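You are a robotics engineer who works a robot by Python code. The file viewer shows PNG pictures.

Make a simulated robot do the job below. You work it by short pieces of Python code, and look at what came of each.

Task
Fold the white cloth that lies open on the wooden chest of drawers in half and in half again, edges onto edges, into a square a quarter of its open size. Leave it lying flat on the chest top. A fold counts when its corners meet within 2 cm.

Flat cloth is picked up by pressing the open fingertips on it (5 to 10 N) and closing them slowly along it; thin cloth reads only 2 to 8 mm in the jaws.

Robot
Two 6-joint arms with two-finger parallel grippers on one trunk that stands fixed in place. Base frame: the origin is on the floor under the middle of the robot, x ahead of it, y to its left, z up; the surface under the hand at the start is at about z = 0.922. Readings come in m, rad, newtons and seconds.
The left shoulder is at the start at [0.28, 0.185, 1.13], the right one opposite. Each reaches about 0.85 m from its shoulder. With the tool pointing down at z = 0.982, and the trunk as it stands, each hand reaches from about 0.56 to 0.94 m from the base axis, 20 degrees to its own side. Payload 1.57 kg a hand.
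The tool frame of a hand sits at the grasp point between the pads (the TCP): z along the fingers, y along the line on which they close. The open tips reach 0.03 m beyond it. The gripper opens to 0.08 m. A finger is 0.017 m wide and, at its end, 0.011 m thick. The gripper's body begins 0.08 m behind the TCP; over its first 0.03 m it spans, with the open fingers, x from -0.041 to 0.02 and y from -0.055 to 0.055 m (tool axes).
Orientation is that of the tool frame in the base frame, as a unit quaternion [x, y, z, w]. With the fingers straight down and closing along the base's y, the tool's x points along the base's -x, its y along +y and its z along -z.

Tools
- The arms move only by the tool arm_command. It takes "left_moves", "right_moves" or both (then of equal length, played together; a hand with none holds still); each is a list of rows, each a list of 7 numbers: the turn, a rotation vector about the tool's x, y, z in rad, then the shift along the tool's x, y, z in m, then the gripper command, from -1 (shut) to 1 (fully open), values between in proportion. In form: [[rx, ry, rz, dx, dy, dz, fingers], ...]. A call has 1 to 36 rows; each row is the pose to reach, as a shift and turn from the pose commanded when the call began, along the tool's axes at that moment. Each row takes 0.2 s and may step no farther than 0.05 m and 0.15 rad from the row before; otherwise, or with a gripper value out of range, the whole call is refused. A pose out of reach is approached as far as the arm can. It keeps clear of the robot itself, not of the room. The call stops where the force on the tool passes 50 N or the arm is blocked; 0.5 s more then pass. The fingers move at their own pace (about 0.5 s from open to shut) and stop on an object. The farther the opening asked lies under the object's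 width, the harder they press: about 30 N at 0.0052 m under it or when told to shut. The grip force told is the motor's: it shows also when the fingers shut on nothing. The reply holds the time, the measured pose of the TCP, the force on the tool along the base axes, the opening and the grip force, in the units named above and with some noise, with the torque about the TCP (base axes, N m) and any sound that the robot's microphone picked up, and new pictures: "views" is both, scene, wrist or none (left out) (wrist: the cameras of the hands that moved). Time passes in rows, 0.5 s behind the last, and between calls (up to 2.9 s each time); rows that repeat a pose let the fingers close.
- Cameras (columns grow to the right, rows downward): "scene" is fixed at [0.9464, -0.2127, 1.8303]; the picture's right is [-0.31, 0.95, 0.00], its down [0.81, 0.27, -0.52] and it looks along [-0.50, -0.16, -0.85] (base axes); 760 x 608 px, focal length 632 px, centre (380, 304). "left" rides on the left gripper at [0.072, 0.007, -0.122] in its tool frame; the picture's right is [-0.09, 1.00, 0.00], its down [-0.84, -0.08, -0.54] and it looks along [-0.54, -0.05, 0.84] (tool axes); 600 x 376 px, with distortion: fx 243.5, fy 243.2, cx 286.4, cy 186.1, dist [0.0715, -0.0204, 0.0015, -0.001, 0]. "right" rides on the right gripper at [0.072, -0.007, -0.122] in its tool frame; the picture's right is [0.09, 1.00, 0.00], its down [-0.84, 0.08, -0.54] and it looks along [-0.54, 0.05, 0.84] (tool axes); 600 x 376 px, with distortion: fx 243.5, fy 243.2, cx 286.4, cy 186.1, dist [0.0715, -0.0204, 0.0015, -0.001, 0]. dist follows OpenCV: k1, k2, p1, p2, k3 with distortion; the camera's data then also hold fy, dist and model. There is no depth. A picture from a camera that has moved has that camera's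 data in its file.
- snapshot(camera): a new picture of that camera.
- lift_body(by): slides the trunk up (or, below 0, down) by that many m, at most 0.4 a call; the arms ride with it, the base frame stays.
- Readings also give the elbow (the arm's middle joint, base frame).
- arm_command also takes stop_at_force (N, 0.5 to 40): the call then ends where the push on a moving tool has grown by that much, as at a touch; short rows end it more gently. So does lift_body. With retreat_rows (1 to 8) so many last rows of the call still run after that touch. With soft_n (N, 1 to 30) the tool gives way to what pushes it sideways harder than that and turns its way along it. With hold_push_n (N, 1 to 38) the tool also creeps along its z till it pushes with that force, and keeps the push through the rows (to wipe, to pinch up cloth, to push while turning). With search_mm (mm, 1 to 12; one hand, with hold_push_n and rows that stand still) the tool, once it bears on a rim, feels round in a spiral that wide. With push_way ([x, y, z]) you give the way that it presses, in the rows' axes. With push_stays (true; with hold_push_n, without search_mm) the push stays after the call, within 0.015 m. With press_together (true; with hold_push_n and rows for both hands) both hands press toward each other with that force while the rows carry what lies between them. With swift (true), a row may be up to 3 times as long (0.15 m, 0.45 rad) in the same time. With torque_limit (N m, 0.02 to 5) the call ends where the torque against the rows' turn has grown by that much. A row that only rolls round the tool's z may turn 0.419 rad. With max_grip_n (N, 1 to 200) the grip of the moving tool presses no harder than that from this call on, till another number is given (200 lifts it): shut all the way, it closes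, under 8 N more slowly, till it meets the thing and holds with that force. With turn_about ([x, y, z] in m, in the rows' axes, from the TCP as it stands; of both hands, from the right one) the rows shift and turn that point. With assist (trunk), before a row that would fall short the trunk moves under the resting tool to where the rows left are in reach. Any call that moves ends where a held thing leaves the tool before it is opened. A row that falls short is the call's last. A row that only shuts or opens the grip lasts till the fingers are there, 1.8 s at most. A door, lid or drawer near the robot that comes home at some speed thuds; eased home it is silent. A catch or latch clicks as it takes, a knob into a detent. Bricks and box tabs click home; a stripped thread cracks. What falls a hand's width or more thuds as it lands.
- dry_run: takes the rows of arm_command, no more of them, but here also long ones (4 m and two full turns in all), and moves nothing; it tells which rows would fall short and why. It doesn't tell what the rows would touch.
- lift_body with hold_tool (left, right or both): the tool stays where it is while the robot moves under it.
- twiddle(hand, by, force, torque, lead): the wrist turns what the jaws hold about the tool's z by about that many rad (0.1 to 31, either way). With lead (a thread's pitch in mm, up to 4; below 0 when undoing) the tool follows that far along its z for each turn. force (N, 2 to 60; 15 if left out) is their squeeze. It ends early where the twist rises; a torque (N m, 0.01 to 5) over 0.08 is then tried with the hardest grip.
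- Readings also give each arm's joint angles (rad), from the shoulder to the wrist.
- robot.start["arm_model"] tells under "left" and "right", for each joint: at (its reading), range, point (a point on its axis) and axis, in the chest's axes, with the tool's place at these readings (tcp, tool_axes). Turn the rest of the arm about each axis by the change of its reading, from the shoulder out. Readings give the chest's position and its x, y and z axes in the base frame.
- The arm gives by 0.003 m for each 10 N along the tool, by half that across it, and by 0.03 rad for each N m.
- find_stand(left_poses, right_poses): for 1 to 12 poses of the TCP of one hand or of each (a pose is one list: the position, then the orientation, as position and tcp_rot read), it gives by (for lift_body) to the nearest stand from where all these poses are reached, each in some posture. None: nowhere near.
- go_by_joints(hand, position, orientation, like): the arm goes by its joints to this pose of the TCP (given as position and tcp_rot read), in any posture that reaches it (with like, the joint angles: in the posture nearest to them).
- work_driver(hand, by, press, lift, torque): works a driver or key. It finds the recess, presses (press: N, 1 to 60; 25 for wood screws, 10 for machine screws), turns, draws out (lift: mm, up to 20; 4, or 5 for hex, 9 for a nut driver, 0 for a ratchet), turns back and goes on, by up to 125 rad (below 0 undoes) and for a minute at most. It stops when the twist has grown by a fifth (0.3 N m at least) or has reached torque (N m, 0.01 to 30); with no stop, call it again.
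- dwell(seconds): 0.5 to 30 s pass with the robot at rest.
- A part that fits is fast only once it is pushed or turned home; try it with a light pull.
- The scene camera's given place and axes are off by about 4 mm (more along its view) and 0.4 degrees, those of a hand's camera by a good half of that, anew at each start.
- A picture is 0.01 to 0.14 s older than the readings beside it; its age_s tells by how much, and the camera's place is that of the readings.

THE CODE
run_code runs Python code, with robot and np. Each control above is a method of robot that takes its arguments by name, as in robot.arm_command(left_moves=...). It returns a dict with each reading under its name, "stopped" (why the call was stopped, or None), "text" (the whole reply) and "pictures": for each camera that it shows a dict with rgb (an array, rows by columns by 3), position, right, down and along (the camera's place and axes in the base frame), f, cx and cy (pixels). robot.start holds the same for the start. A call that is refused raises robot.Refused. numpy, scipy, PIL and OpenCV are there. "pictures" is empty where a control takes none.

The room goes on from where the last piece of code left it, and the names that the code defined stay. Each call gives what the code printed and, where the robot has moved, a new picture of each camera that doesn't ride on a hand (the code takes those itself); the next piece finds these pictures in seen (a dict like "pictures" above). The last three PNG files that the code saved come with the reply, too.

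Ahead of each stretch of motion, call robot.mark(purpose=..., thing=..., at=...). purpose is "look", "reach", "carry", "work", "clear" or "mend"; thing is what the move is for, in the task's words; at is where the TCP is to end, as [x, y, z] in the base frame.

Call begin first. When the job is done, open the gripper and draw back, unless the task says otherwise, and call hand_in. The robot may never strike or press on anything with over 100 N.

Request:
begin()

```text
The code runs in /workdir/runs/start0.
time: 0.0
left_position: [0.6091, -0.0276, 1.1952]
left_tcp_rot: [0.0, 1.0, 0.0, 0.0]
left_force: [0.2, 0.5, -0.1]
left_ft_torque: [0.0, 0.03, -0.02]
left_finger_gap: 0.0801
left_grasp_force: 0.1
left_joint angles: [-0.572, 0.195, 0.0, 1.581, 0.0, 1.365, 0.572]
left_elbow: [0.3638, 0.1314, 1.4451]
right_position: [0.4076, -0.4524, 1.203]
right_tcp_rot: [0.001, 1.0, 0.0, 0.0]
right_force: [-0.5, 0.2, -0.2]
right_ft_torque: [0.03, -0.03, 0.02]
right_finger_gap: 0.0803
right_grasp_force: 0.1
right_joint angles: [1.126, -0.094, 0.0, 1.894, 0.0, 1.342, -1.124]
right_elbow: [0.2812, -0.1908, 1.4599]
trunk travel left (down, up): [-0.725, 0.265]
chest position: [0.2796, -0.0007, 1.1297]
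chest axes: [[1.0, 0.0, -0.0001], [0.0, 1.0, 0.0], [0.0001, 0.0, 1.0]]
at 0 s; pictures: scene
```

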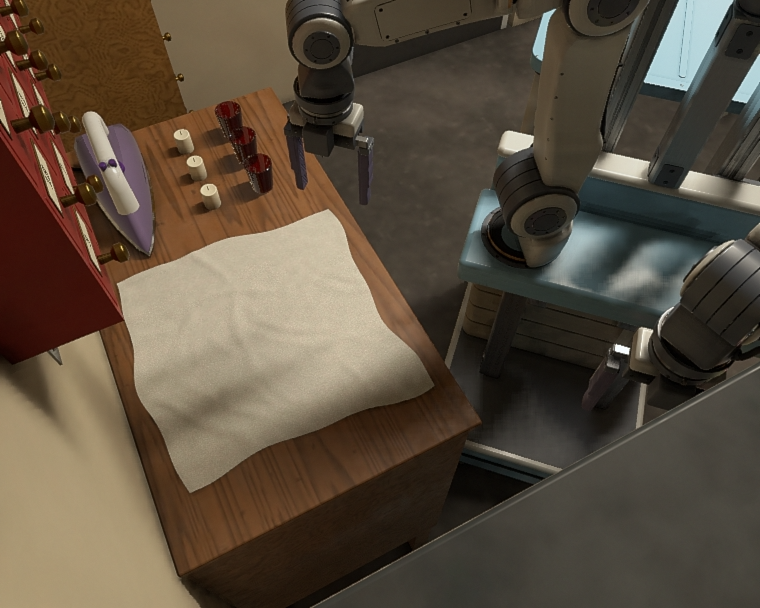

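```python
from PIL import Image
import cv2
print(robot.start.keys())
P={}
for c in ['scene','left','right']:
    r=robot.snapshot(camera=c)
    p=r['pictures'][c]; P[c]=p
    print(c,{k:v for k,v in p.items() if k!='rgb'})
    im=Image.fromarray(p['rgb']); im.resize((im.width*2,im.height*2),Image.LANCZOS).save(f'{c}0.png')
print(robot.start['arm_model'])
print(robot.start['text'])
```

```text
dict_keys(['stopped', 'text', 'time', 'left_position', 'left_tcp_rot', 'left_force', 'left_ft_torque', 'left_finger_gap', 'left_grasp_force', 'left_joint angles', 'left_elbow', 'right_position', 'right_tcp_rot', 'right_force', 'right_ft_torque', 'right_finger_gap', 'right_grasp_force', 'right_joint angles', 'right_elbow', 'trunk travel left (down, up)', 'chest position', 'chest axes', 'pictures', 'arm_model'])
scene {'position': array([ 0.9464, -0.2127,  1.8303]), 'right': array([-0.3125,  0.9499,  0.    ]), 'down': array([ 0.8087,  0.266 , -0.5247]), 'along': array([-0.4984, -0.164 , -0.8513]), 'f': 631.8, 'cx': 380.0, 'cy': 304.0, 'age_s': 0.044}
left {'position': array([ 0.5361, -0.0218,  1.3176]), 'right': array([ 9.240e-02,  9.957e-01, -6.000e-04]), 'down': array([ 0.8372, -0.0774,  0.5414]), 'along': array([ 0.539 , -0.0506, -0.8408]), 'f': 243.5, 'cx': 286.4, 'cy': 186.1, 'fy': 243.2, 'dist': array([ 0.0715, -0.0204,  0.0015, -0.001 ,  0.    ]), 'model': 'radial', 'age_s': 0.027}
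right {'position': array([ 0.3355, -0.4588,  1.3259]), 'right': array([-9.270e-02,  9.957e-01,  4.000e-04]), 'down': array([0.8365, 0.0777, 0.5424]), 'along': array([ 0.54  ,  0.0506, -0.8401]), 'f': 243.5, 'cx': 286.4, 'cy': 186.1, 'fy': 243.2, 'dist': array([ 0.0715, -0.0204,  0.0015, -0.001 ,  0.    ]), 'model': 'radial', 'age_s': 0.02}
{'left': {'at': [-0.57299, 0.19495, 0.0, 1.58162, 0.00017, 1.36502, 0.57299], 'range': [[-1.95477, 1.95477], [-0.31416, 2.70526], [0.0, 0.0], [0.03491, 2.56563], [-2.86234, 2.86234], [-2.00713, 2.00713], [-3.00197, 3.00197]], 'point': [[-0.0001, 0.185, -0.0999], [-0.0001, 0.1851, 0.0001], [0.016, 0.1747, 0.0968], [0.0827, 0.1317, 0.3156], [0.1654, 0.0782, 0.3313], [0.3284, -0.0269, 0.2908], [0.3284, -0.0269, 0.2208]], 'axis': [[-0.0001, 0.0, 1.0], [0.5422, 0.8402, 0.0], [0.0, 0.0, 0.0], [0.5422, 0.8402, 0.0], [-0.8225, 0.5308, 0.2044], [0.5422, 0.8403, -0.0001], [0.0, 0.0001, 1.0]], 'slides': [False, False, False, False, False, False, False], 'tcp': [0.3284, -0.027, 0.0658], 'tool_axes': [[-1.0, 0.0001, 0.0], [0.0001, 1.0, -0.0001], [0.0, -0.0001, -1.0]]}, 'right': {'at': [1.12486, -0.09425, 0.0, 1.89455, 0.0, 1.34146, -1.12486], 'range': [[-1.95477, 1.95477], [-0.31416, 2.70526], [0.0, 0.0], [0.03491, 2.56563], [-2.86234, 2.86234], [-2.00713, 2.00713], [-3.00197, 3.00197]], 'point': [[-0.0001, -0.185, -0.0999], [-0.0001, -0.1849, 0.0001], [-0.0041, -0.1766, 0.0983], [0.0018, -0.1889, 0.3306], [0.0444, -0.2781, 0.344], [0.1277, -0.4522, 0.2989], [0.1277, -0.4522, 0.2289]], 'axis': [[0.0001, 0.0, -1.0], [0.9022, 0.4313, 0.0], [0.0, 0.0, 0.0], [0.9022, 0.4313, 0.0], [0.42, -0.8786, -0.2273], [0.9022, 0.4313, 0.0], [0.0, 0.0, -1.0]], 'slides': [False, False, False, False, False, False, False], 'tcp': [0.1277, -0.4522, 0.0739], 'tool_axes':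 [[-1.0, 0.0001, 0.0], [0.0001, 1.0, 0.0], [0.0, 0.0, -1.0]]}}
time: 0.0
left_position: [0.6091, -0.0276, 1.1952]
left_tcp_rot: [0.0, 1.0, 0.0, 0.0]
left_force: [0.2, 0.5, -0.1]
left_ft_torque: [0.0, 0.03, -0.02]
left_finger_gap: 0.0801
left_grasp_force: 0.1
left_joint angles: [-0.572, 0.195, 0.0, 1.581, 0.0, 1.365, 0.572]
left_elbow: [0.3638, 0.1314, 1.4451]
right_position: [0.4076, -0.4524, 1.203]
right_tcp_rot: [0.001, 1.0, 0.0, 0.0]
right_force: [-0.5, 0.2, -0.2]
right_ft_torque: [0.03, -0.03, 0.02]
right_finger_gap: 0.0803
right_grasp_force: 0.1
right_joint angles: [1.126, -0.094, 0.0, 1.894, 0.0, 1.342, -1.124]
right_elbow: [0.2812, -0.1908, 1.4599]
trunk travel left (down, up): [-0.725, 0.265]
chest position: [0.2796, -0.0007, 1.1297]
chest axes: [[1.0, 0.0, -0.0001], [0.0, 1.0, 0.0], [0.0001, 0.0, 1.0]]
at 0 s; pictures: scene0.png, left0.png, right0.png
```

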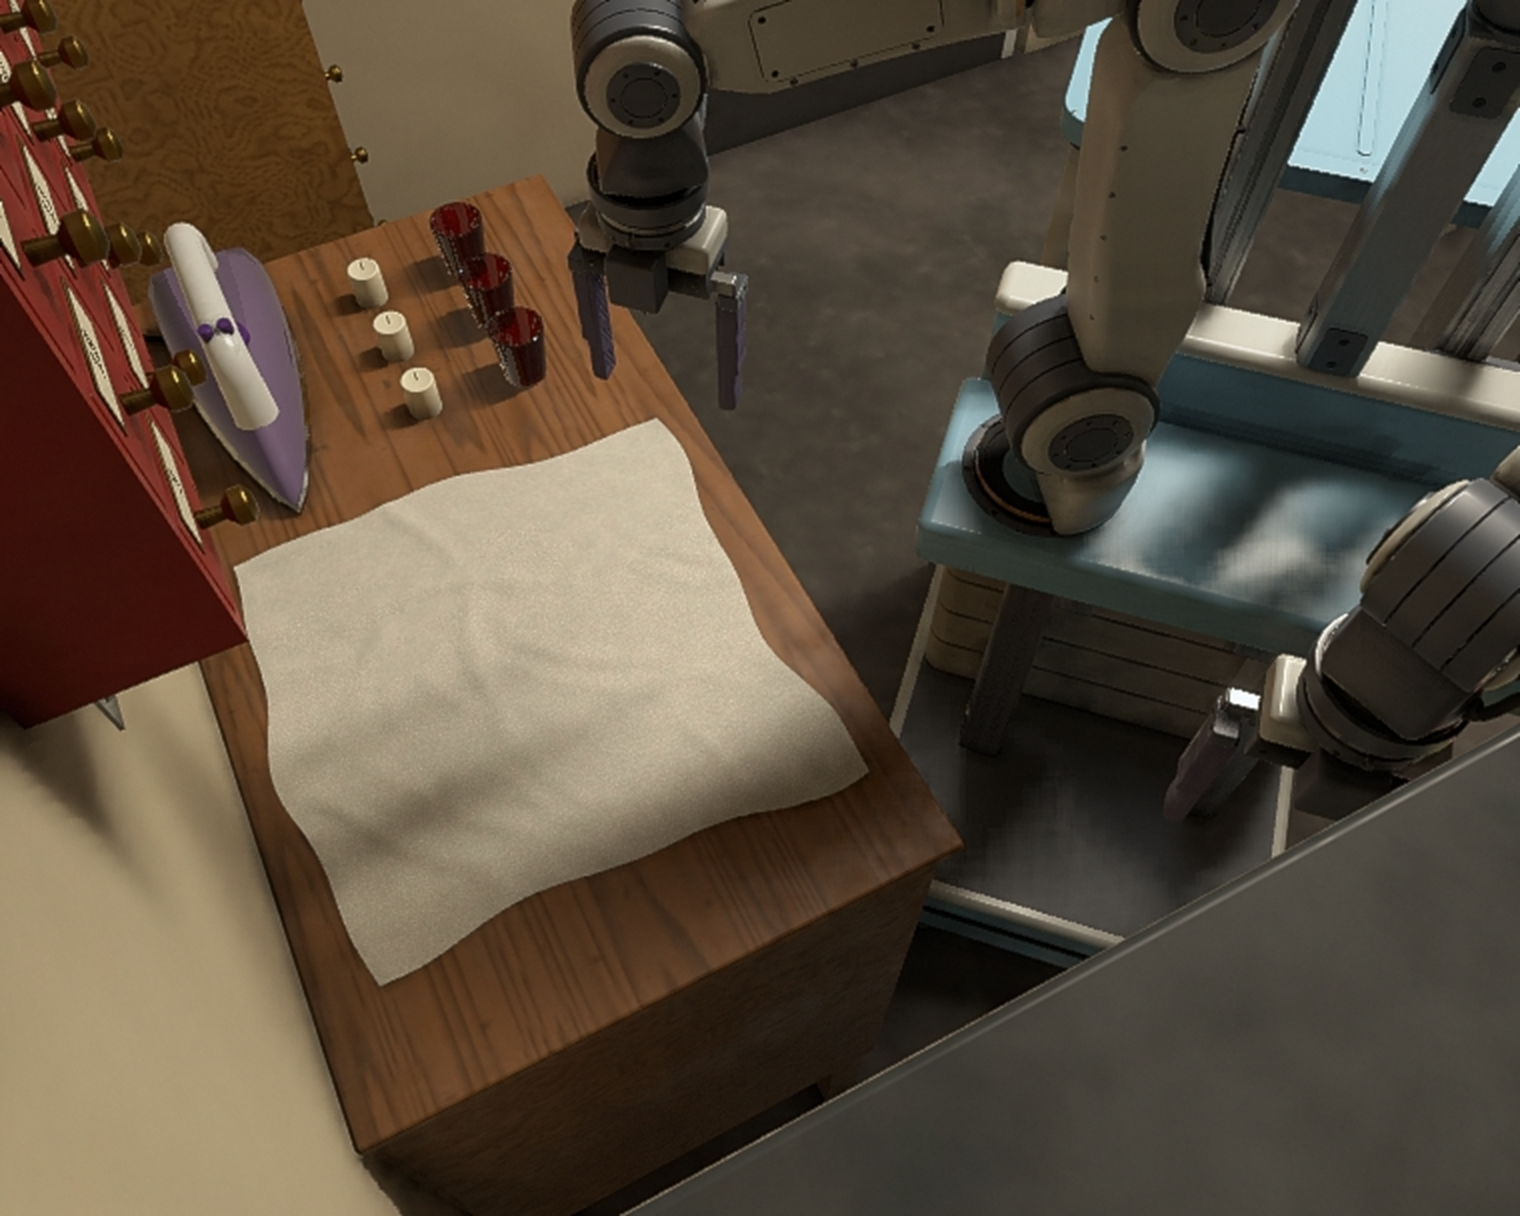

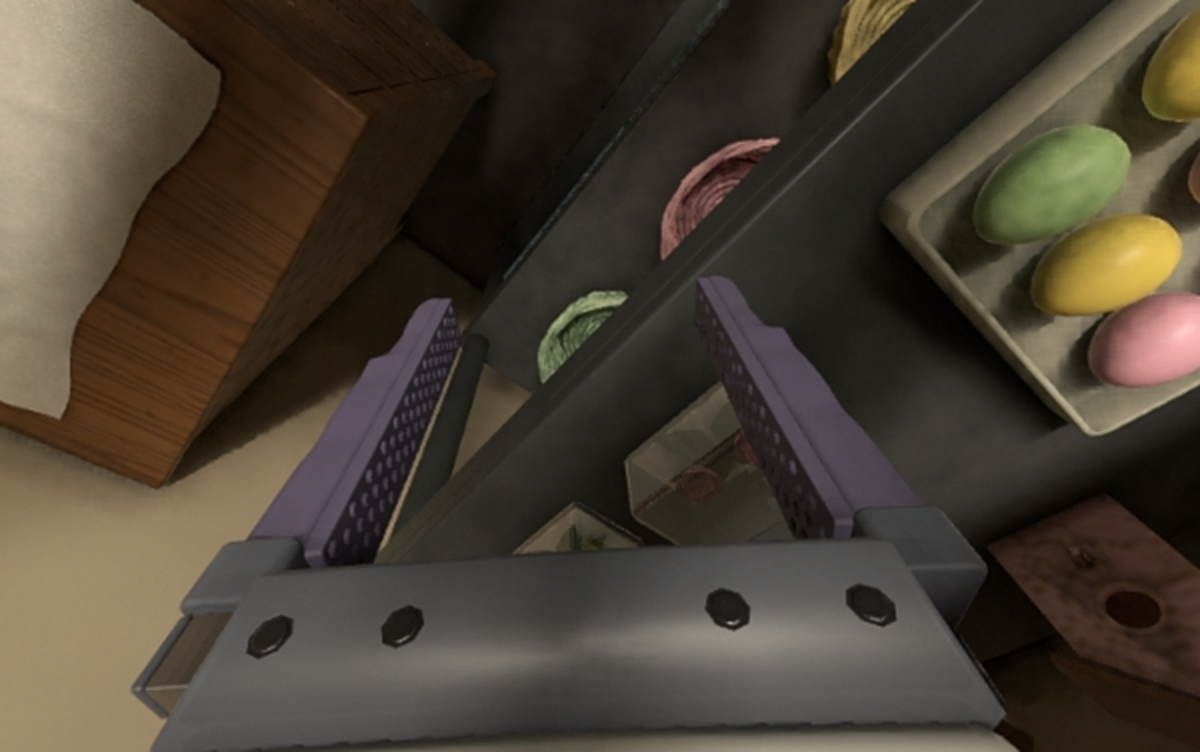

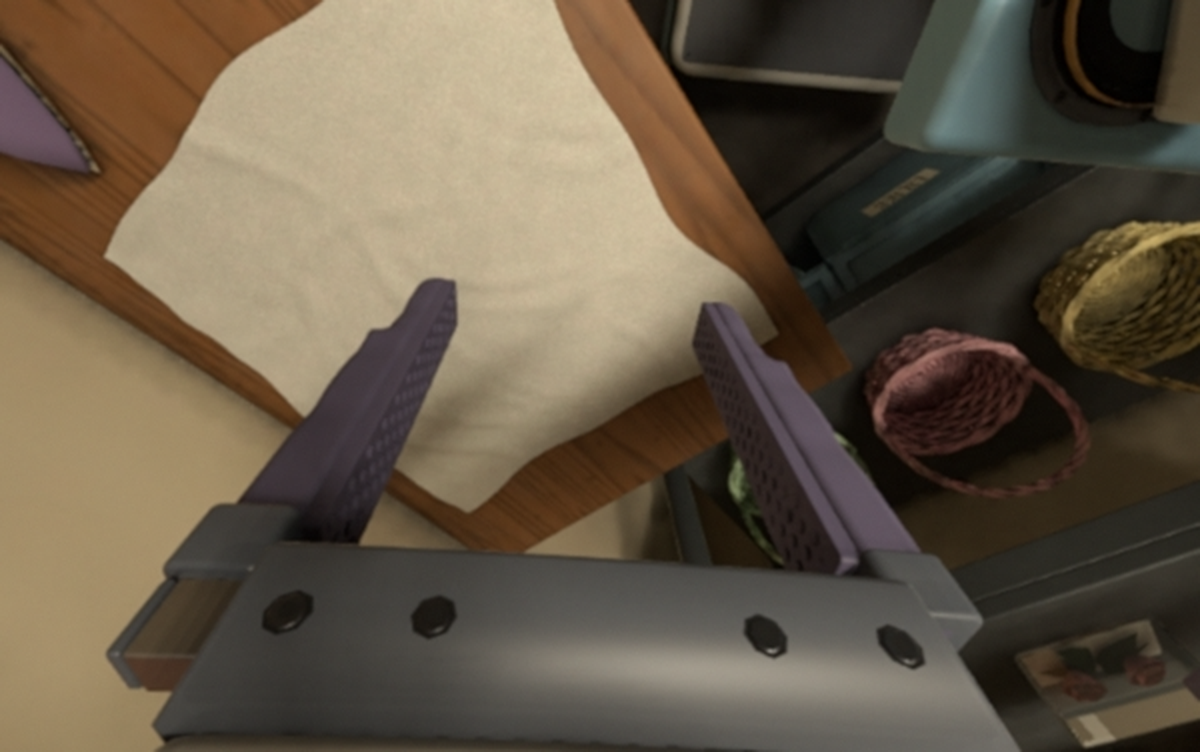

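```python
def ray(p,u,v):
    if 'dist' in p:
        K=np.array([[p['f'],0,p['cx']],[0,p['fy'],p['cy']],[0,0,1.]])
        x,y=cv2.undistortPoints(np.array([[[u,v]]],float),K,np.array(p['dist'],float))[0,0]
    else:
        x=(u-p['cx'])/p['f']; y=(v-p['cy'])/p['f']
    d=np.array(p['right'])*x+np.array(p['down'])*y+np.array(p['along'])
    return np.array(p['position'],float),d/np.linalg.norm(d)
def onz(p,u,v,z):
    o,d=ray(p,u,v); return o+d*(z-o[2])/d[2]
def tri(*rs):
    A=np.zeros((3,3));b=np.zeros(3)
    for o,d in rs:
        M=np.eye(3)-np.outer(d,d);A+=M;b+=M@o
    x=np.linalg.solve(A,b)
    return x,[np.linalg.norm(np.cross(x-o,d)) for o,d in rs]
def proj(p,X):
    X=np.array(X,float)-np.array(p['position'])
    c=np.array([X@p['right'],X@p['down'],X@p['along']])
    if 'dist' in p:
        K=np.array([[p['f'],0,p['cx']],[0,p['fy'],p['cy']],[0,0,1.]])
        return cv2.projectPoints(c[None],np.zeros(3),np.zeros(3),K,np.array(p['dist'],float))[0][0,0]
    return np.array([p['cx']+p['f']*c[0]/c[2],p['cy']+p['f']*c[1]/c[2]])
np.set_printoptions(precision=4,suppress=True)
S,L,R=P['scene'],P['left'],P['right']
h=lambda u,v:(u/2-.25,v/2-.25)
print('cloth near-left',tri(ray(S,*h(868,771)),ray(R,*h(777,333)),ray(L,*h(221,72))))
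print('cloth far-left',tri(ray(S,*h(382,986)),ray(R,*h(469,513)),ray(L,*h(61,418))))
print('cloth far-right',tri(ray(S,*h(235,567)),ray(R,*h(105,256))))
print('chest near-left',tri(ray(S,*h(962,846)),ray(R,*h(850,369)),ray(L,*h(367,112))))
print('chest far-left',tri(ray(S,*h(361,1152)),ray(L,*h(160,487))))
print('iron tip',tri(ray(S,*h(300,513)),ray(R,*h(100,173))))
for z in [0.922,0.80,0.85]:
  print(z)
  for n,uv in dict(NL=(868,771),FL=(382,986),FR=(235,567),NR=(657,418),cNL=(962,846),cFL=(361,1152),cNR=(541,176),iron=(300,513),candle=(425,412),glass=(527,380)).items():
    print(n,onz(S,*h(*uv),z))
```

```text
cloth near-left (array([ 0.5306, -0.2566,  0.9274]), [np.float64(0.00466825994844675), np.float64(0.003198829034863541), np.float64(0.002298584513420101)])
cloth far-left (array([ 0.7977, -0.5417,  0.9263]), [np.float64(0.0030653638767169093), np.float64(0.003390201507080862), np.float64(0.004484438091778545)])
cloth far-right (array([ 0.5168, -0.8294,  0.9215]), [np.float64(0.0016376082955007931), np.float64(0.001637608295500858)])
chest near-left (array([ 0.5634, -0.1726,  0.9212]), [np.float64(0.0054956262760899105), np.float64(0.003730721373634619), np.float64(0.005324385919198859)])
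chest far-left (array([ 0.9014, -0.5112,  0.9154]), [np.float64(0.0015746830639757447), np.float64(0.0015746830639759202)])
iron tip (array([ 0.4493, -0.8036,  0.9237]), [np.float64(0.0011797452765288114), np.float64(0.001179745276528818)])
0.922
NL [ 0.5302 -0.2611  0.922 ]
FL [ 0.7994 -0.5452  0.922 ]
FR [ 0.5162 -0.831   0.922 ]
NR [ 0.2469 -0.5443  0.922 ]
cNL [ 0.5675 -0.1769  0.922 ]
cFL [ 0.9027 -0.5078  0.922 ]
cNR [-0.0284 -0.7807  0.922 ]
iron [ 0.4477 -0.8061  0.922 ]
candle [ 0.3078 -0.7527  0.922 ]
glass [ 0.2417 -0.6782  0.922 ]
0.8
NL [ 0.4743 -0.2676  0.8   ]
FL [ 0.7796 -0.5899  0.8   ]
FR [ 0.4585 -0.9141  0.8   ]
NR [ 0.1529 -0.5888  0.8   ]
cNL [ 0.5166 -0.1721  0.8   ]
cFL [ 0.8969 -0.5474  0.8   ]
cNR [-0.1594 -0.857   0.8   ]
iron [ 0.3807 -0.8858  0.8   ]
candle [ 0.222  -0.8252  0.8   ]
glass [ 0.147  -0.7407  0.8   ]
0.85
NL [ 0.4972 -0.265   0.85  ]
FL [ 0.7877 -0.5716  0.85  ]
FR [ 0.4821 -0.88    0.85  ]
NR [ 0.1914 -0.5706  0.85  ]
cNL [ 0.5375 -0.174   0.85  ]
cFL [ 0.8993 -0.5312  0.85  ]
cNR [-0.1057 -0.8257  0.85  ]
iron [ 0.4082 -0.8532  0.85  ]
candle [ 0.2571 -0.7955  0.85  ]
glass [ 0.1858 -0.7151  0.85  ]
at 0 s; pictures: none, as the robot has not moved
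```

```python
ZT=0.922
U=np.array([1,-1,0])/2**.5; V=np.array([1,1,0])/2**.5; Z=np.array([0,0,1.])
def W(u,v,z): return U*u+V*v+Z*z
def uvz(X): X=np.array(X); return np.array([X@U,X@V,X[2]])
def avg(cam,n=6):
    ps=[robot.snapshot(camera=cam)['pictures'][cam] for _ in range(n)]
    p=dict(ps[-1]); p['rgb']=np.mean([q['rgb'].astype(float) for q in ps],0).astype(np.uint8); return p
def projN(p,X):
    X=X-np.array(p['position']); x=X@p['right'];y=X@p['down'];z=X@p['along']
    z=np.where(z>1e-3,z,np.nan); x=x/z;y=y/z
    if 'dist' in p:
        k1,k2,p1,p2,k3=p['dist']; r2=x*x+y*y; r2=np.where(r2<3,r2,np.nan); g=1+k1*r2+k2*r2*r2
        x,y=x*g+2*p1*x*y+p2*(r2+2*x*x), y*g+p1*(r2+2*y*y)+2*p2*x*y
        return p['cx']+p['f']*x,p['cy']+p['fy']*y
    return p['cx']+p['f']*x,p['cy']+p['f']*y
def top(p,name,u0=0.48,u1=1.02,v0=-0.32,v1=0.32,z=ZT+0.002,s=2000,grid=0.05,gain=1.0):
    # picture: up = +u, left = +v
    us=u1-np.arange(int((u1-u0)*s))/s; vs=v1-np.arange(int((v1-v0)*s))/s
    X=us[:,None,None]*U+vs[None,:,None]*V+z*Z
    mx,my=projN(p,X)
    im=cv2.remap(p['rgb'],np.nan_to_num(mx,nan=-9).astype(np.float32),np.nan_to_num(my,nan=-9).astype(np.float32),cv2.INTER_CUBIC)
    im=np.clip(im*gain,0,255).astype(np.uint8)
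    if grid:
        ov=im.copy()
        for u in np.arange(np.ceil(u0/grid),u1/grid)*grid:
            y=int(round((u1-u)*s)); cv2.line(ov,(0,y),(im.shape[1],y),(0,255,255),1); cv2.putText(im,f'{u:.2f}',(2,y-2),0,0.45,(0,255,255),1); cv2.putText(ov,f'{u:.2f}',(2,y-2),0,0.45,(0,255,255),1)
        for v in np.arange(np.ceil(v0/grid),v1/grid)*grid:
            x=int(round((v1-v)*s)); cv2.line(ov,(x,0),(x,im.shape[0]),(0,255,255),1); cv2.putText(im,f'{v:.2f}',(x+2,12),0,0.45,(0,255,255),1); cv2.putText(ov,f'{v:.2f}',(x+2,12),0,0.45,(0,255,255),1)
        im=cv2.addWeighted(im,0.7,ov,0.3,0)
    if name: Image.fromarray(im).save(name)
    return im
S=avg('scene',10);R=avg('right',10);L=avg('left',10)
top(S,'topS.png');top(R,'topR.png')
im=S['rgb'][190:510,100:450].astype(float); im=np.clip((im-90)*2.2,0,255).astype(np.uint8)
Image.fromarray(im).resize((1400,1280),Image.BICUBIC).save('zoom.png')
def onplane(p,px,n,c):
    o,d=ray(p,*px); return o+d*(c-o@n)/(d@n)
b=onplane(S,h(25,728),U,1.0); print('cabinet back-left-bottom',uvz(b))
print('cabinet front-left-bottom',uvz(onz(S,*h(247,638),b[2])))
for z in [1.4,1.5,1.6,1.7]:
    print('shelf top edge',z,uvz(onz(S,*h(1520,733),z)),uvz(onz(S,*h(620,1215),z)))
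for z in [0.9,1.0,1.1]:
    print('shelf egg level edge',z,uvz(onz(L,*h(950,0),z)),uvz(onz(L,*h(385,560),z)))
```

```text
cabinet back-left-bottom [1.     0.1467 1.3215]
cabinet front-left-bottom [0.8993 0.1454 1.3215]
shelf top edge 1.4 [0.4693 0.4604 1.4   ] [0.8379 0.4588 1.4   ]
shelf top edge 1.5 [0.5507 0.474  1.5   ] [0.8337 0.4728 1.5   ]
shelf top edge 1.6 [0.6321 0.4875 1.6   ] [0.8294 0.4867 1.6   ]
shelf top edge 1.7 [0.7135 0.5011 1.7   ] [0.8252 0.5006 1.7   ]
shelf egg level edge 0.9 [0.2165 0.5392 0.9   ] [0.9865 0.532  0.9   ]
shelf egg level edge 1.0 [0.2591 0.4972 1.    ] [0.8448 0.4917 1.    ]
shelf egg level edge 1.1 [0.3017 0.4551 1.1   ] [0.703  0.4514 1.1   ]
at 0 s; pictures: topS.png, topR.png, zoom.png
```

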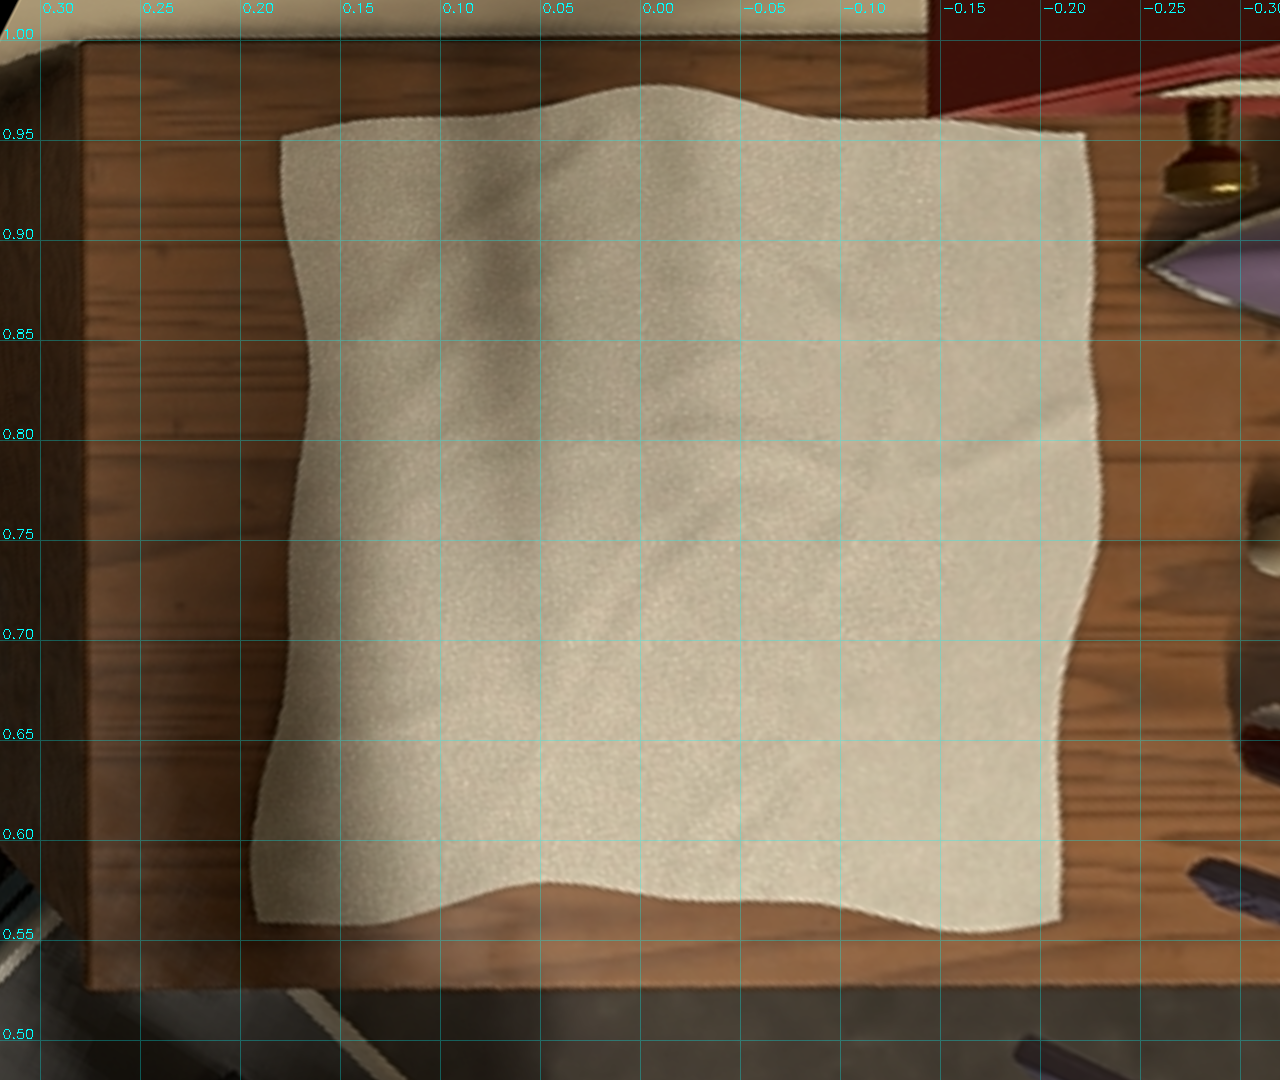

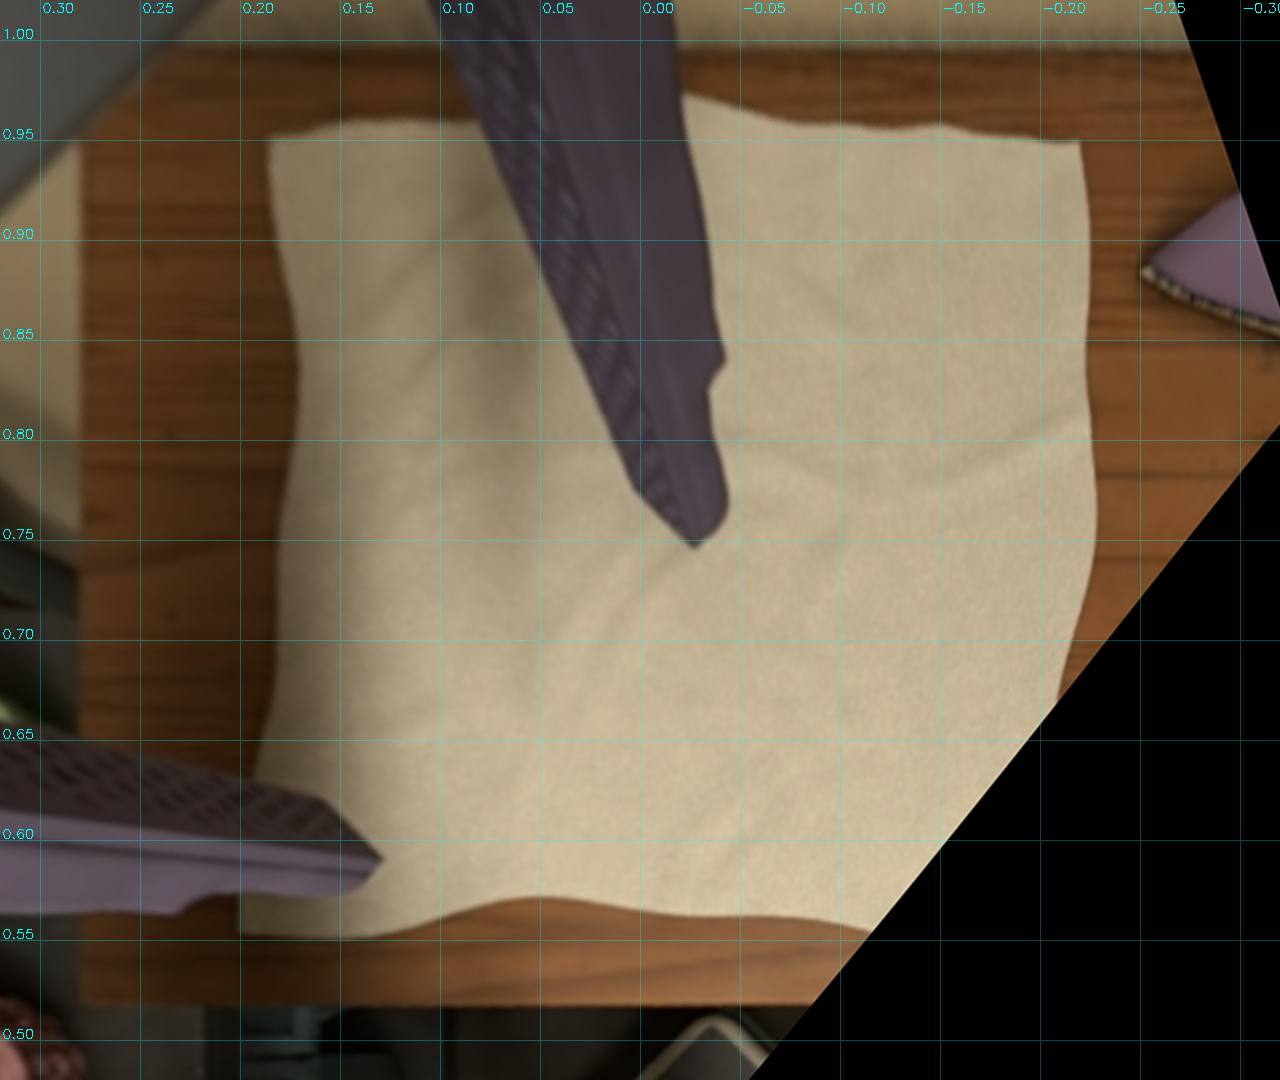

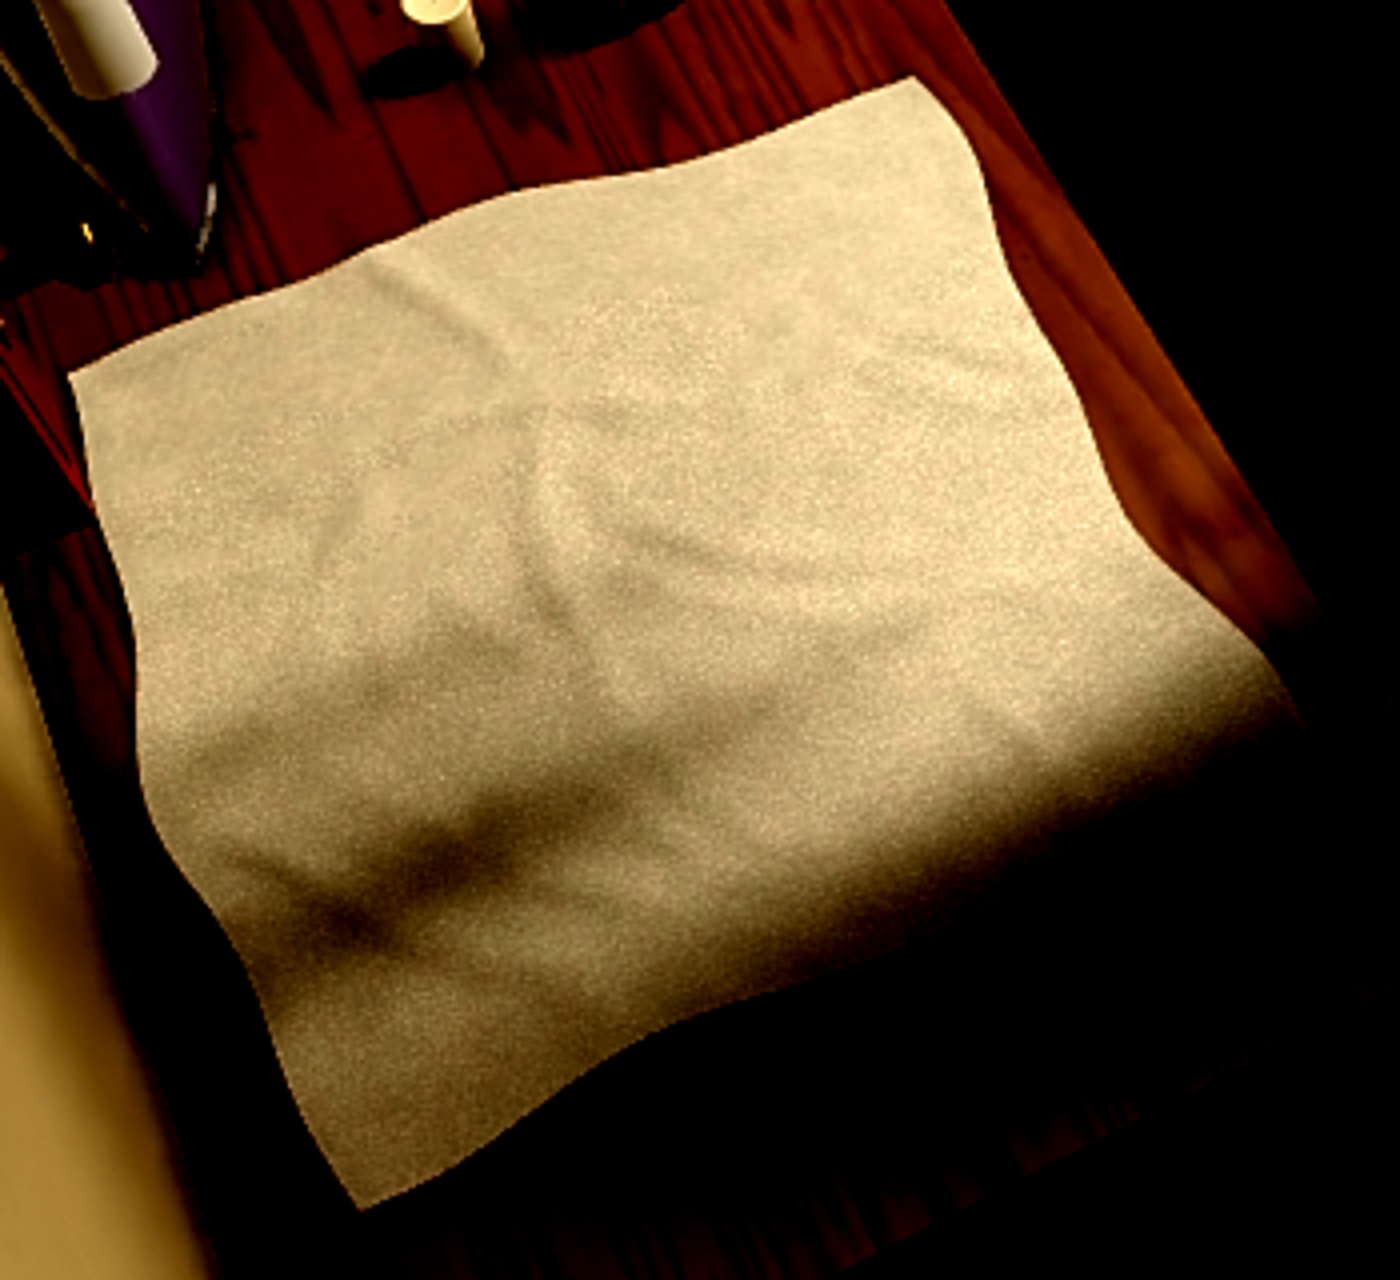

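```python
from scipy.spatial.transform import Rotation as Ro, Slerp
from scipy.optimize import least_squares
AM=robot.start['arm_model']; CH=np.array(robot.start['chest position'])
def fk(hd,q,dz=0):
    m=AM[hd]; Rm=np.eye(3); t=np.zeros(3); pts=[]
    for i in range(7):
        p=np.array(m['point'][i]); a=np.array(m['axis'][i]); pts.append(Rm@p+t)
        if np.linalg.norm(a)<.5: continue
        r=Ro.from_rotvec(a/np.linalg.norm(a)*(q[i]-m['at'][i])).as_matrix()
        t=Rm@(p-r@p)+t; Rm=Rm@r
    o=CH+Z*dz
    return Rm@np.array(m['tcp'])+t+o, Rm@np.array(m['tool_axes']).T, np.array(pts)+o
def ik(hd,p,Rm,q0=None,dz=0):
    m=AM[hd]; idx=[0,1,3,4,5,6]; q0=np.array(m['at'] if q0 is None else q0,float)
    lo=np.array(m['range'])[idx,0];hi=np.array(m['range'])[idx,1]
    def f(x):
        q=q0.copy();q[idx]=x;a,b,_=fk(hd,q,dz); return np.r_[a-p,0.2*Ro.from_matrix(b@Rm.T).as_rotvec()]
    s=least_squares(f,np.clip(q0[idx],lo+1e-4,hi-1e-4),bounds=(lo,hi)); q=q0.copy();q[idx]=s.x
    return q,np.linalg.norm(s.fun)
R0=Ro.from_quat([0,1,0,0])
def ori(yaw,tu=0,tv=0):
    # yaw (deg) from the start orientation; tu: fingers lean toward +u, tv: toward +v
    rv=-V*np.radians(tu)+U*np.radians(tv)
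    return (Ro.from_rotvec(rv)*Ro.from_euler('z',yaw,degrees=True)*R0).as_matrix()
def pose(u,v,hh,yaw,tu=0,tv=0):
    Rm=ori(yaw,tu,tv); return W(u,v,ZT+hh)-0.03*Rm[:,2],Rm
print(uvz(ori(45,30,0)[:,2]),uvz(ori(45,0,30)[:,2]),uvz(ori(45)[:,0]),uvz(ori(45)[:,1]))
def balls(hd,q,dz=0):
    p,Rm,J=fk(hd,q,dz); B=[]
    def seg(a,b,r,n):
        for s in np.linspace(0,1,n): B.append(np.r_[a+(b-a)*s,r])
    seg(J[0],J[1],.06,3);seg(J[1],J[3],.055,10);seg(J[3],J[5],.05,10);seg(J[5],p-0.11*Rm[:,2],.048,4)
    seg(p+Rm@[-.01,-.03,-.095],p+Rm@[-.01,.03,-.095],.033,3);seg(p+Rm@[0,0,-.07],p+Rm@[0,0,.02],.018,5)
    B.append(np.r_[p+Rm@[.072,0,-.125],.03])
    return np.array(B)
def check(seq,dz=0,qs=None,show=True):
    ql,qr=qs if qs else (None,None)
    for name,pl,pr in seq:
        ql,el=ik('left',*pl,ql,dz); qr,er=ik('right',*pr,qr,dz)
        a=balls('left',ql,dz);b=balls('right',qr,dz)
        D=np.linalg.norm(a[:,None,:3]-b[None,:,:3],axis=2)-a[:,None,3]-b[None,:,3]
        ab=np.r_[a,b]; uu=ab[:,:3]@U; vv=ab[:,:3]@V
        cab=(np.linalg.norm(np.c_[np.maximum(.865-uu,0),np.maximum(vv-.15,0),np.maximum(1.32-ab[:,2],0)],axis=1)-ab[:,3]).min()
        sh=(0.455-vv-ab[:,3]).min()
        if show: print(f'{name:8s} err {el:.3f} {er:.3f} arms {D.min():.3f}{np.unravel_index(D.argmin(),D.shape)[0]:3d}{np.unravel_index(D.argmin(),D.shape)[1]:3d} cab {cab:.3f} shelf {sh:.3f}',np.round(ql[[0,1,3,4,5,6]],2),np.round(qr[[0,1,3,4,5,6]],2))
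    return ql,qr
f1=[('pinch',pose(.585,.18,0,45),pose(.585,-.193,0,45)),
('mid',pose(.60,.18,.2,45,20),pose(.60,-.193,.2,45,10)),
('top',pose(.58,.2,.40,45,35),pose(.58,-.173,.40,45,15)),
('out',pose(.79,.2,.17,45,42),pose(.79,-.173,.17,45,25)),
('end',pose(.595,.2,0,45),pose(.595,-.173,0,45))]
qs=check(f1)
for yr in [135,-45]:
  print('fold2 X, right yaw',yr)
  f2=[('pinch',pose(.585,.2,0,-45,10),pose(.75,.2,0,yr)),
  ('mid',pose(.585,.2,.2,-45,20,-15),pose(.75,.2,.2,yr,10,15)),
  ('top',pose(.585,.22,.40,-45,25,-25),pose(.75,.22,.40,yr,20,25)),
  ('half',pose(.585,.12,.28,-45,20,-35),pose(.75,.12,.28,yr,15,25)),
  ('out',pose(.585,.01,.17,-45,15,-45),pose(.75,.01,.17,yr,10,25)),
  ('end',pose(.585,.19,0,-45,10),pose(.75,.19,0,yr))]
  check(f2,0,qs)
```

```text
[ 0.5   -0.    -0.866] [-0.     0.5   -0.866] [ 0. -1. -0.] [-1. -0.  0.]
pinch    err 0.000 0.000 arms 0.106 17  5 cab 0.264 shelf 0.067 [-1.06  0.89  1.28  0.    0.98  1.85] [ 1.58  0.47  2.12 -0.    0.55 -2.36]
mid      err 0.000 0.000 arms 0.084 19  9 cab 0.233 shelf 0.067 [-1.11  0.47  1.38 -0.13  0.96  1.95] [ 1.64  0.08  1.89  0.15  1.06 -2.49]
top      err 0.000 0.000 arms 0.083 20 12 cab 0.255 shelf 0.067 [-1.12  0.23  1.16 -0.21  1.18  1.93] [ 1.7  -0.02  1.33  0.21  1.67 -2.45]
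out      err 0.000 0.000 arms 0.119 16  7 cab 0.110 shelf 0.067 [-1.01  0.87  0.93 -0.26  0.64  1.95] [ 1.38  0.37  1.68  0.35  0.76 -2.38]
end      err 0.000 0.000 arms 0.119 17  5 cab 0.256 shelf 0.067 [-1.02  0.9   1.25  0.    0.99  1.81] [ 1.52  0.46  2.14 -0.    0.54 -2.3 ]
fold2 X, right yaw 135
pinch    err 0.000 0.000 arms 0.018 19  8 cab 0.139 shelf 0.067 [-1.05  0.76  1.56 -0.07  0.66  0.32] [ 0.48  0.64  1.79  0.    0.72 -2.83]
mid      err 0.000 0.011 arms 0.070 22 17 cab 0.052 shelf 0.067 [-0.93  0.37  1.57  0.28  0.84 -0.  ] [ 0.58  0.2   1.75  0.22  0.97 -3.  ]
top      err 0.000 0.002 arms 0.076 27 18 cab 0.069 shelf 0.067 [-0.79  0.32  1.03  0.43  1.35  0.01] [ 0.64  0.07  1.33  0.38  1.33 -3.  ]
half     err 0.000 0.055 arms 0.080 27 18 cab 0.056 shelf 0.067 [-0.93  0.36  1.43  0.66  0.98 -0.12] [ 0.77  0.08  1.64  0.26  1.15 -3.  ]
out      err 0.000 0.100 arms 0.050 35  6 cab 0.063 shelf 0.067 [-1.08  0.59  1.53  1.03  0.78 -0.38] [ 0.92  0.23  1.8   0.09  0.96 -3.  ]
end      err 0.000 0.000 arms 0.013 19  8 cab 0.137 shelf 0.067 [-1.07  0.77  1.54 -0.08  0.67  0.34] [ 0.5   0.63  1.8   0.    0.71 -2.86]
fold2 X, right yaw -45
pinch    err 0.000 0.000 arms 0.018 19  8 cab 0.139 shelf 0.067 [-1.05  0.76  1.56 -0.07  0.66  0.32] [0.48 0.64 1.79 0.   0.72 0.31]
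mid      err 0.000 0.000 arms 0.047 27 35 cab 0.100 shelf 0.067 [-0.93  0.37  1.57  0.28  0.84 -0.  ] [0.61 0.2  1.77 0.27 0.97 0.05]
top      err 0.000 0.000 arms 0.061 27 35 cab 0.112 shelf 0.067 [-0.79  0.32  1.03  0.43  1.35  0.01] [0.64 0.07 1.33 0.38 1.33 0.13]
half     err 0.000 0.000 arms 0.077 27 35 cab 0.102 shelf 0.067 [-0.93  0.36  1.43  0.66  0.98 -0.12] [ 0.93  0.1   1.69  0.51  1.19 -0.3 ]
out      err 0.000 0.000 arms 0.049 35  6 cab 0.107 shelf 0.067 [-1.08  0.59  1.53  1.03  0.78 -0.38] [ 1.19  0.33  1.75  0.52  1.14 -0.65]
end      err 0.000 0.000 arms 0.013 19  8 cab 0.137 shelf 0.067 [-1.07  0.77  1.54 -0.08  0.67  0.34] [0.5  0.63 1.8  0.   0.71 0.29]
at 0 s; pictures: none, as the robot has not moved
```

```python
for dz in [0.0,0.12,0.2]:
  print('dz',dz)
  qs=check(f1,dz,show=dz>0)
  f2=[('pinch',pose(.585,.22,0,-45,0),pose(.75,.22,0,-45)),
  ('pinch',pose(.585,.22,0,-45,12),pose(.75,.22,0,-45)),
  ('pinch',pose(.585,.22,0,-45,25),pose(.75,.22,0,-45)),
  ('mid',pose(.585,.22,.2,-45,25,-10),pose(.75,.22,.2,-45,0,10)),
  ('top',pose(.585,.23,.40,-45,25,-20),pose(.75,.23,.40,-45,10,20)),
  ('half',pose(.585,.12,.28,-45,22,-33),pose(.75,.12,.28,-45,5,20)),
  ('out',pose(.585,.02,.17,-45,20,-45),pose(.75,.02,.17,-45,0,20)),
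  ('end',pose(.585,.21,0,-45,20),pose(.75,.21,0,-45))]
  check(f2,dz,qs)
def rows_for(cur,targets,grips):
    p0,R0_=cur; out=[]
    for (p,Rm),g in zip(targets,grips):
        out.append([*Ro.from_matrix(R0_.T@Rm).as_rotvec(),*(R0_.T@(p-p0)),float(g)])
    return [[float(x) for x in r] for r in out]
CMD={hd:(np.array(robot.start[hd+'_position']),Ro.from_quat(robot.start[hd+'_tcp_rot']).as_matrix()) for hd in ['left','right']}
seq=f1+f2[2:]
r=robot.dry_run(left_moves=rows_for(CMD['left'],[s[1] for s in f1],[0]*5),right_moves=rows_for(CMD['right'],[s[2] for s in f1],[0]*5))
print(r['text'])
seq=f2[2:]
r=robot.dry_run(left_moves=rows_for(CMD['left'],[s[1] for s in seq],[0]*len(seq)),right_moves=rows_for(CMD['right'],[s[2] for s in seq],[0]*len(seq)))
print(r['text'])
```

```text
dz 0.0
pinch    err 0.000 0.000 arms 0.016 26 35 cab 0.144 shelf 0.067 [-0.99  0.86  1.34  0.    0.95  0.21] [0.44 0.65 1.76 0.   0.73 0.35]
pinch    err 0.000 0.000 arms 0.027 19  8 cab 0.144 shelf 0.067 [-1.01  0.73  1.62 -0.08  0.59  0.29] [0.44 0.65 1.76 0.   0.73 0.35]
pinch    err 0.000 0.000 arms 0.030 20  7 cab 0.144 shelf 0.067 [-1.04  0.65  1.88 -0.52  0.22  0.74] [0.44 0.65 1.76 0.   0.73 0.35]
mid      err 0.000 0.000 arms 0.066 22 11 cab 0.068 shelf 0.067 [-0.94  0.31  1.67  0.15  0.71  0.06] [0.53 0.35 1.52 0.18 1.23 0.2 ]
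top      err 0.000 0.000 arms 0.058 27 17 cab 0.093 shelf 0.067 [-0.82  0.33  0.98  0.33  1.38  0.04] [0.58 0.25 1.02 0.3  1.62 0.25]
half     err 0.000 0.000 arms 0.068 35  8 cab 0.079 shelf 0.067 [-0.95  0.34  1.46  0.62  0.93 -0.1 ] [ 0.87  0.22  1.48  0.36  1.39 -0.14]
out      err 0.000 0.000 arms 0.040 35  6 cab 0.065 shelf 0.067 [-1.08  0.54  1.64  1.15  0.68 -0.54] [ 1.09  0.4   1.59  0.35  1.28 -0.43]
end      err 0.000 0.000 arms 0.023 19  8 cab 0.141 shelf 0.067 [-1.05  0.68  1.77 -0.26  0.36  0.49] [0.46 0.64 1.77 0.   0.72 0.33]
dz 0.12
pinch    err 0.000 0.000 arms 0.087 15  2 cab 0.257 shelf 0.067 [-1.06  1.12  1.26  0.    0.77  1.85] [ 1.58  0.81  2.1  -0.    0.24 -2.36]
mid      err 0.000 0.000 arms 0.089 19  7 cab 0.233 shelf 0.067 [-1.11  0.59  1.61 -0.19  0.62  2.03] [ 1.64  0.25  2.12  0.21  0.66 -2.59]
top      err 0.000 0.000 arms 0.061 20 11 cab 0.255 shelf 0.067 [-1.12  0.19  1.62 -0.28  0.77  2.05] [ 1.7  -0.08  1.81  0.22  1.25 -2.54]
out      err 0.000 0.000 arms 0.115 16  5 cab 0.110 shelf 0.067 [-1.01  1.    1.09 -0.44  0.36  2.16] [ 1.38  0.55  1.84  0.58  0.45 -2.65]
end      err 0.000 0.000 arms 0.100 15  2 cab 0.248 shelf 0.067 [-1.02  1.13  1.23  0.    0.78  1.81] [ 1.52  0.8   2.12 -0.    0.22 -2.3 ]
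pinch    err 0.000 0.000 arms 0.016 26 35 cab 0.133 shelf 0.067 [-0.99  1.09  1.32  0.    0.73  0.21] [0.44 0.92 1.74 0.   0.48 0.35]
pinch    err 0.000 0.000 arms 0.032 17  7 cab 0.133 shelf 0.067 [-1.01  0.99  1.6  -0.14  0.35  0.35] [0.44 0.92 1.74 0.   0.48 0.35]
pinch    err 0.000 0.000 arms 0.035 17  7 cab 0.133 shelf 0.067 [-1.04  0.95  1.83 -2.09  0.12  2.32] [0.44 0.92 1.74 0.   0.48 0.35]
mid      err 0.002 0.000 arms 0.077 20  8 cab 0.068 shelf 0.067 [-0.94  0.47  1.87 -2.81 -0.35  3.  ] [0.53 0.48 1.75 0.22 0.88 0.11]
top      err 0.001 0.000 arms 0.068 27 35 cab 0.093 shelf 0.067 [-0.81  0.26  1.5  -2.73 -0.96  3.  ] [0.58 0.17 1.55 0.33 1.19 0.11]
half     err 0.000 0.000 arms 0.084 35  5 cab 0.079 shelf 0.067 [-0.95  0.44  1.72 -2.27 -0.65  2.69] [ 0.87  0.3   1.79  0.42  1.03 -0.3 ]
out      err 0.000 0.000 arms 0.061 35  0 cab 0.065 shelf 0.067 [-1.08  0.75  1.72 -1.6  -0.61  2.11] [ 1.09  0.57  1.77  0.41  0.96 -0.57]
end      err 0.000 0.000 arms 0.028 17  7 cab 0.130 shelf 0.067 [-1.05  0.96  1.74 -0.71  0.14  0.96] [0.46 0.92 1.76 0.   0.47 0.33]
dz 0.2
pinch    err 0.000 0.000 arms 0.072 12  2 cab 0.248 shelf 0.067 [-1.06  1.31  1.15  0.    0.68  1.85] [ 1.58  1.05  2.   -0.    0.09 -2.36]
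mid      err 0.000 0.000 arms 0.086 19  5 cab 0.233 shelf 0.067 [-1.11  0.73  1.67 -0.26  0.43  2.11] [ 1.64  0.44  2.2   0.34  0.41 -2.73]
top      err 0.000 0.000 arms 0.065 21  9 cab 0.255 shelf 0.067 [-1.12  0.25  1.82 -0.39  0.52  2.19] [ 1.7  -0.04  2.04  0.25  0.99 -2.61]
out      err 0.000 0.001 arms 0.103 11  2 cab 0.110 shelf 0.067 [-1.01  1.15  1.08 -0.67  0.24  2.4 ] [ 1.38  0.72  1.86  0.9   0.3  -3.  ]
end      err 0.000 0.000 arms 0.083 12  2 cab 0.238 shelf 0.067 [-1.02  1.32  1.11  0.    0.7   1.81] [ 1.52  1.04  2.03 -0.    0.07 -2.3 ]
pinch    err 0.000 0.000 arms 0.016 26 35 cab 0.126 shelf 0.067 [-0.99  1.28  1.21  0.    0.65  0.21] [0.44 1.13 1.65 0.   0.36 0.35]
pinch    err 0.000 0.000 arms 0.035 16  7 cab 0.126 shelf 0.067 [-1.01  1.19  1.5  -0.19  0.25  0.41] [0.44 1.13 1.65 0.   0.36 0.35]
pinch    err 0.000 0.000 arms 0.036 16  6 cab 0.126 shelf 0.067 [-1.04  1.17  1.72  0.57 -0.2  -0.33] [0.44 1.13 1.65 0.   0.36 0.35]
mid      err 0.000 0.000 arms 0.078 19  7 cab 0.068 shelf 0.067 [-0.94  0.64  1.91  0.67  0.16 -0.48] [0.53 0.63 1.82 0.28 0.67 0.04]
top      err 0.000 0.000 arms 0.067 27 35 cab 0.093 shelf 0.067 [-0.82  0.31  1.71  0.5   0.72 -0.28] [0.58 0.21 1.77 0.38 0.94 0.01]
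half     err 0.000 0.000 arms 0.090 27 35 cab 0.079 shelf 0.067 [-0.95  0.57  1.81  1.15  0.53 -0.79] [ 0.87  0.42  1.92  0.5   0.81 -0.43]
out      err 0.000 0.000 arms 0.071 35  0 cab 0.065 shelf 0.067 [-1.08  0.94  1.7   1.77  0.63 -1.31] [ 1.09  0.73  1.8   0.48  0.78 -0.68]
end      err 0.000 0.000 arms 0.032 16  7 cab 0.123 shelf 0.067 [-1.05  1.17  1.63  1.57 -0.09 -1.31] [0.46 1.13 1.67 0.   0.35 0.33]
every row is in reach
every row is in reach
at 0 s; pictures: scene
```

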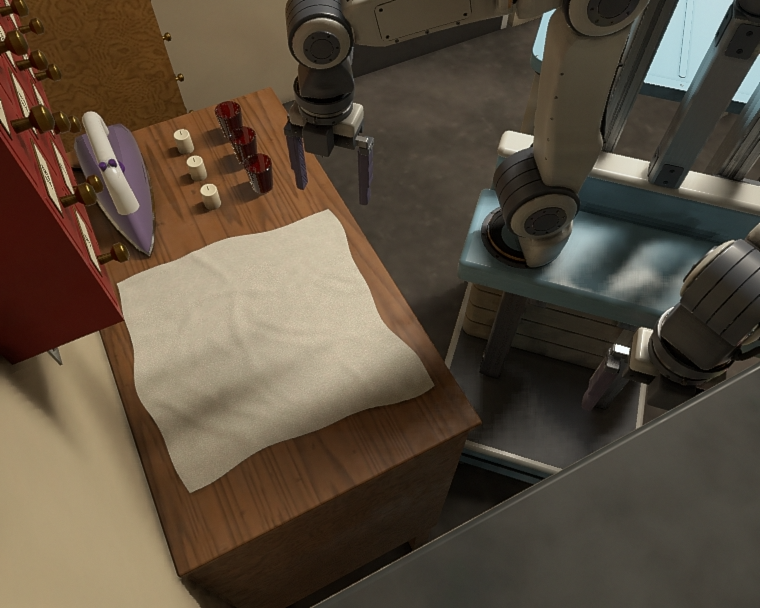

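```python
def dry(seq):
    r=robot.dry_run(left_moves=rows_for(CMD['left'],[s[0] for s in seq],[0.3]*len(seq)),right_moves=rows_for(CMD['right'],[s[1] for s in seq],[0.3]*len(seq)))
    return r['text']
for (ul,ur,v,tl) in [(.585,.64,.22,0),(.585,.75,.22,0),(.585,.75,.22,10),(.585,.75,.18,10),(.585,.75,.14,10),(.585,.73,.21,10),(.61,.77,.21,10),(.585,.75,.10,10)]:
    print(ul,ur,v,tl,dry([(pose(ul,v+.03,.1,-45,tl),pose(ur,v-.1,.1,-45)),(pose(ul,v,0,-45,tl),pose(ur,v,0,-45))]))
```

```text
0.585 0.64 0.22 0 left hand would fall short: row 2 (row 2: the arm would meet the other arm; short by 0.034 m and 0.0 rad; another posture of the arm reaches the last pose; with assist the robot looks for a place from which the rows are in reach)
right hand would fall short: row 2 (row 2: the arm would meet the other arm; short by 0.062 m and 0.0 rad; another posture of the arm reaches the last pose; with assist the robot looks for a place from which the rows are in reach)
0.585 0.75 0.22 0 every row is in reach
0.585 0.75 0.22 10 every row is in reach
0.585 0.75 0.18 10 every row is in reach
0.585 0.75 0.14 10 every row is in reach
0.585 0.73 0.21 10 every row is in reach
0.61 0.77 0.21 10 every row is in reach
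0.585 0.75 0.1 10 left hand would fall short: row 2 (row 2: the arm would meet the other arm; short by 0.018 m and 0.0 rad; another posture of the arm reaches the last pose; with assist the robot looks for a place from which the rows are in reach)
right hand would fall short: row 2 (row 2: the arm would meet the other arm; short by 0.04 m and 0.0 rad; another posture of the arm reaches the last pose; with assist the robot looks for a place from which the rows are in reach)
at 0 s; pictures: scene
```

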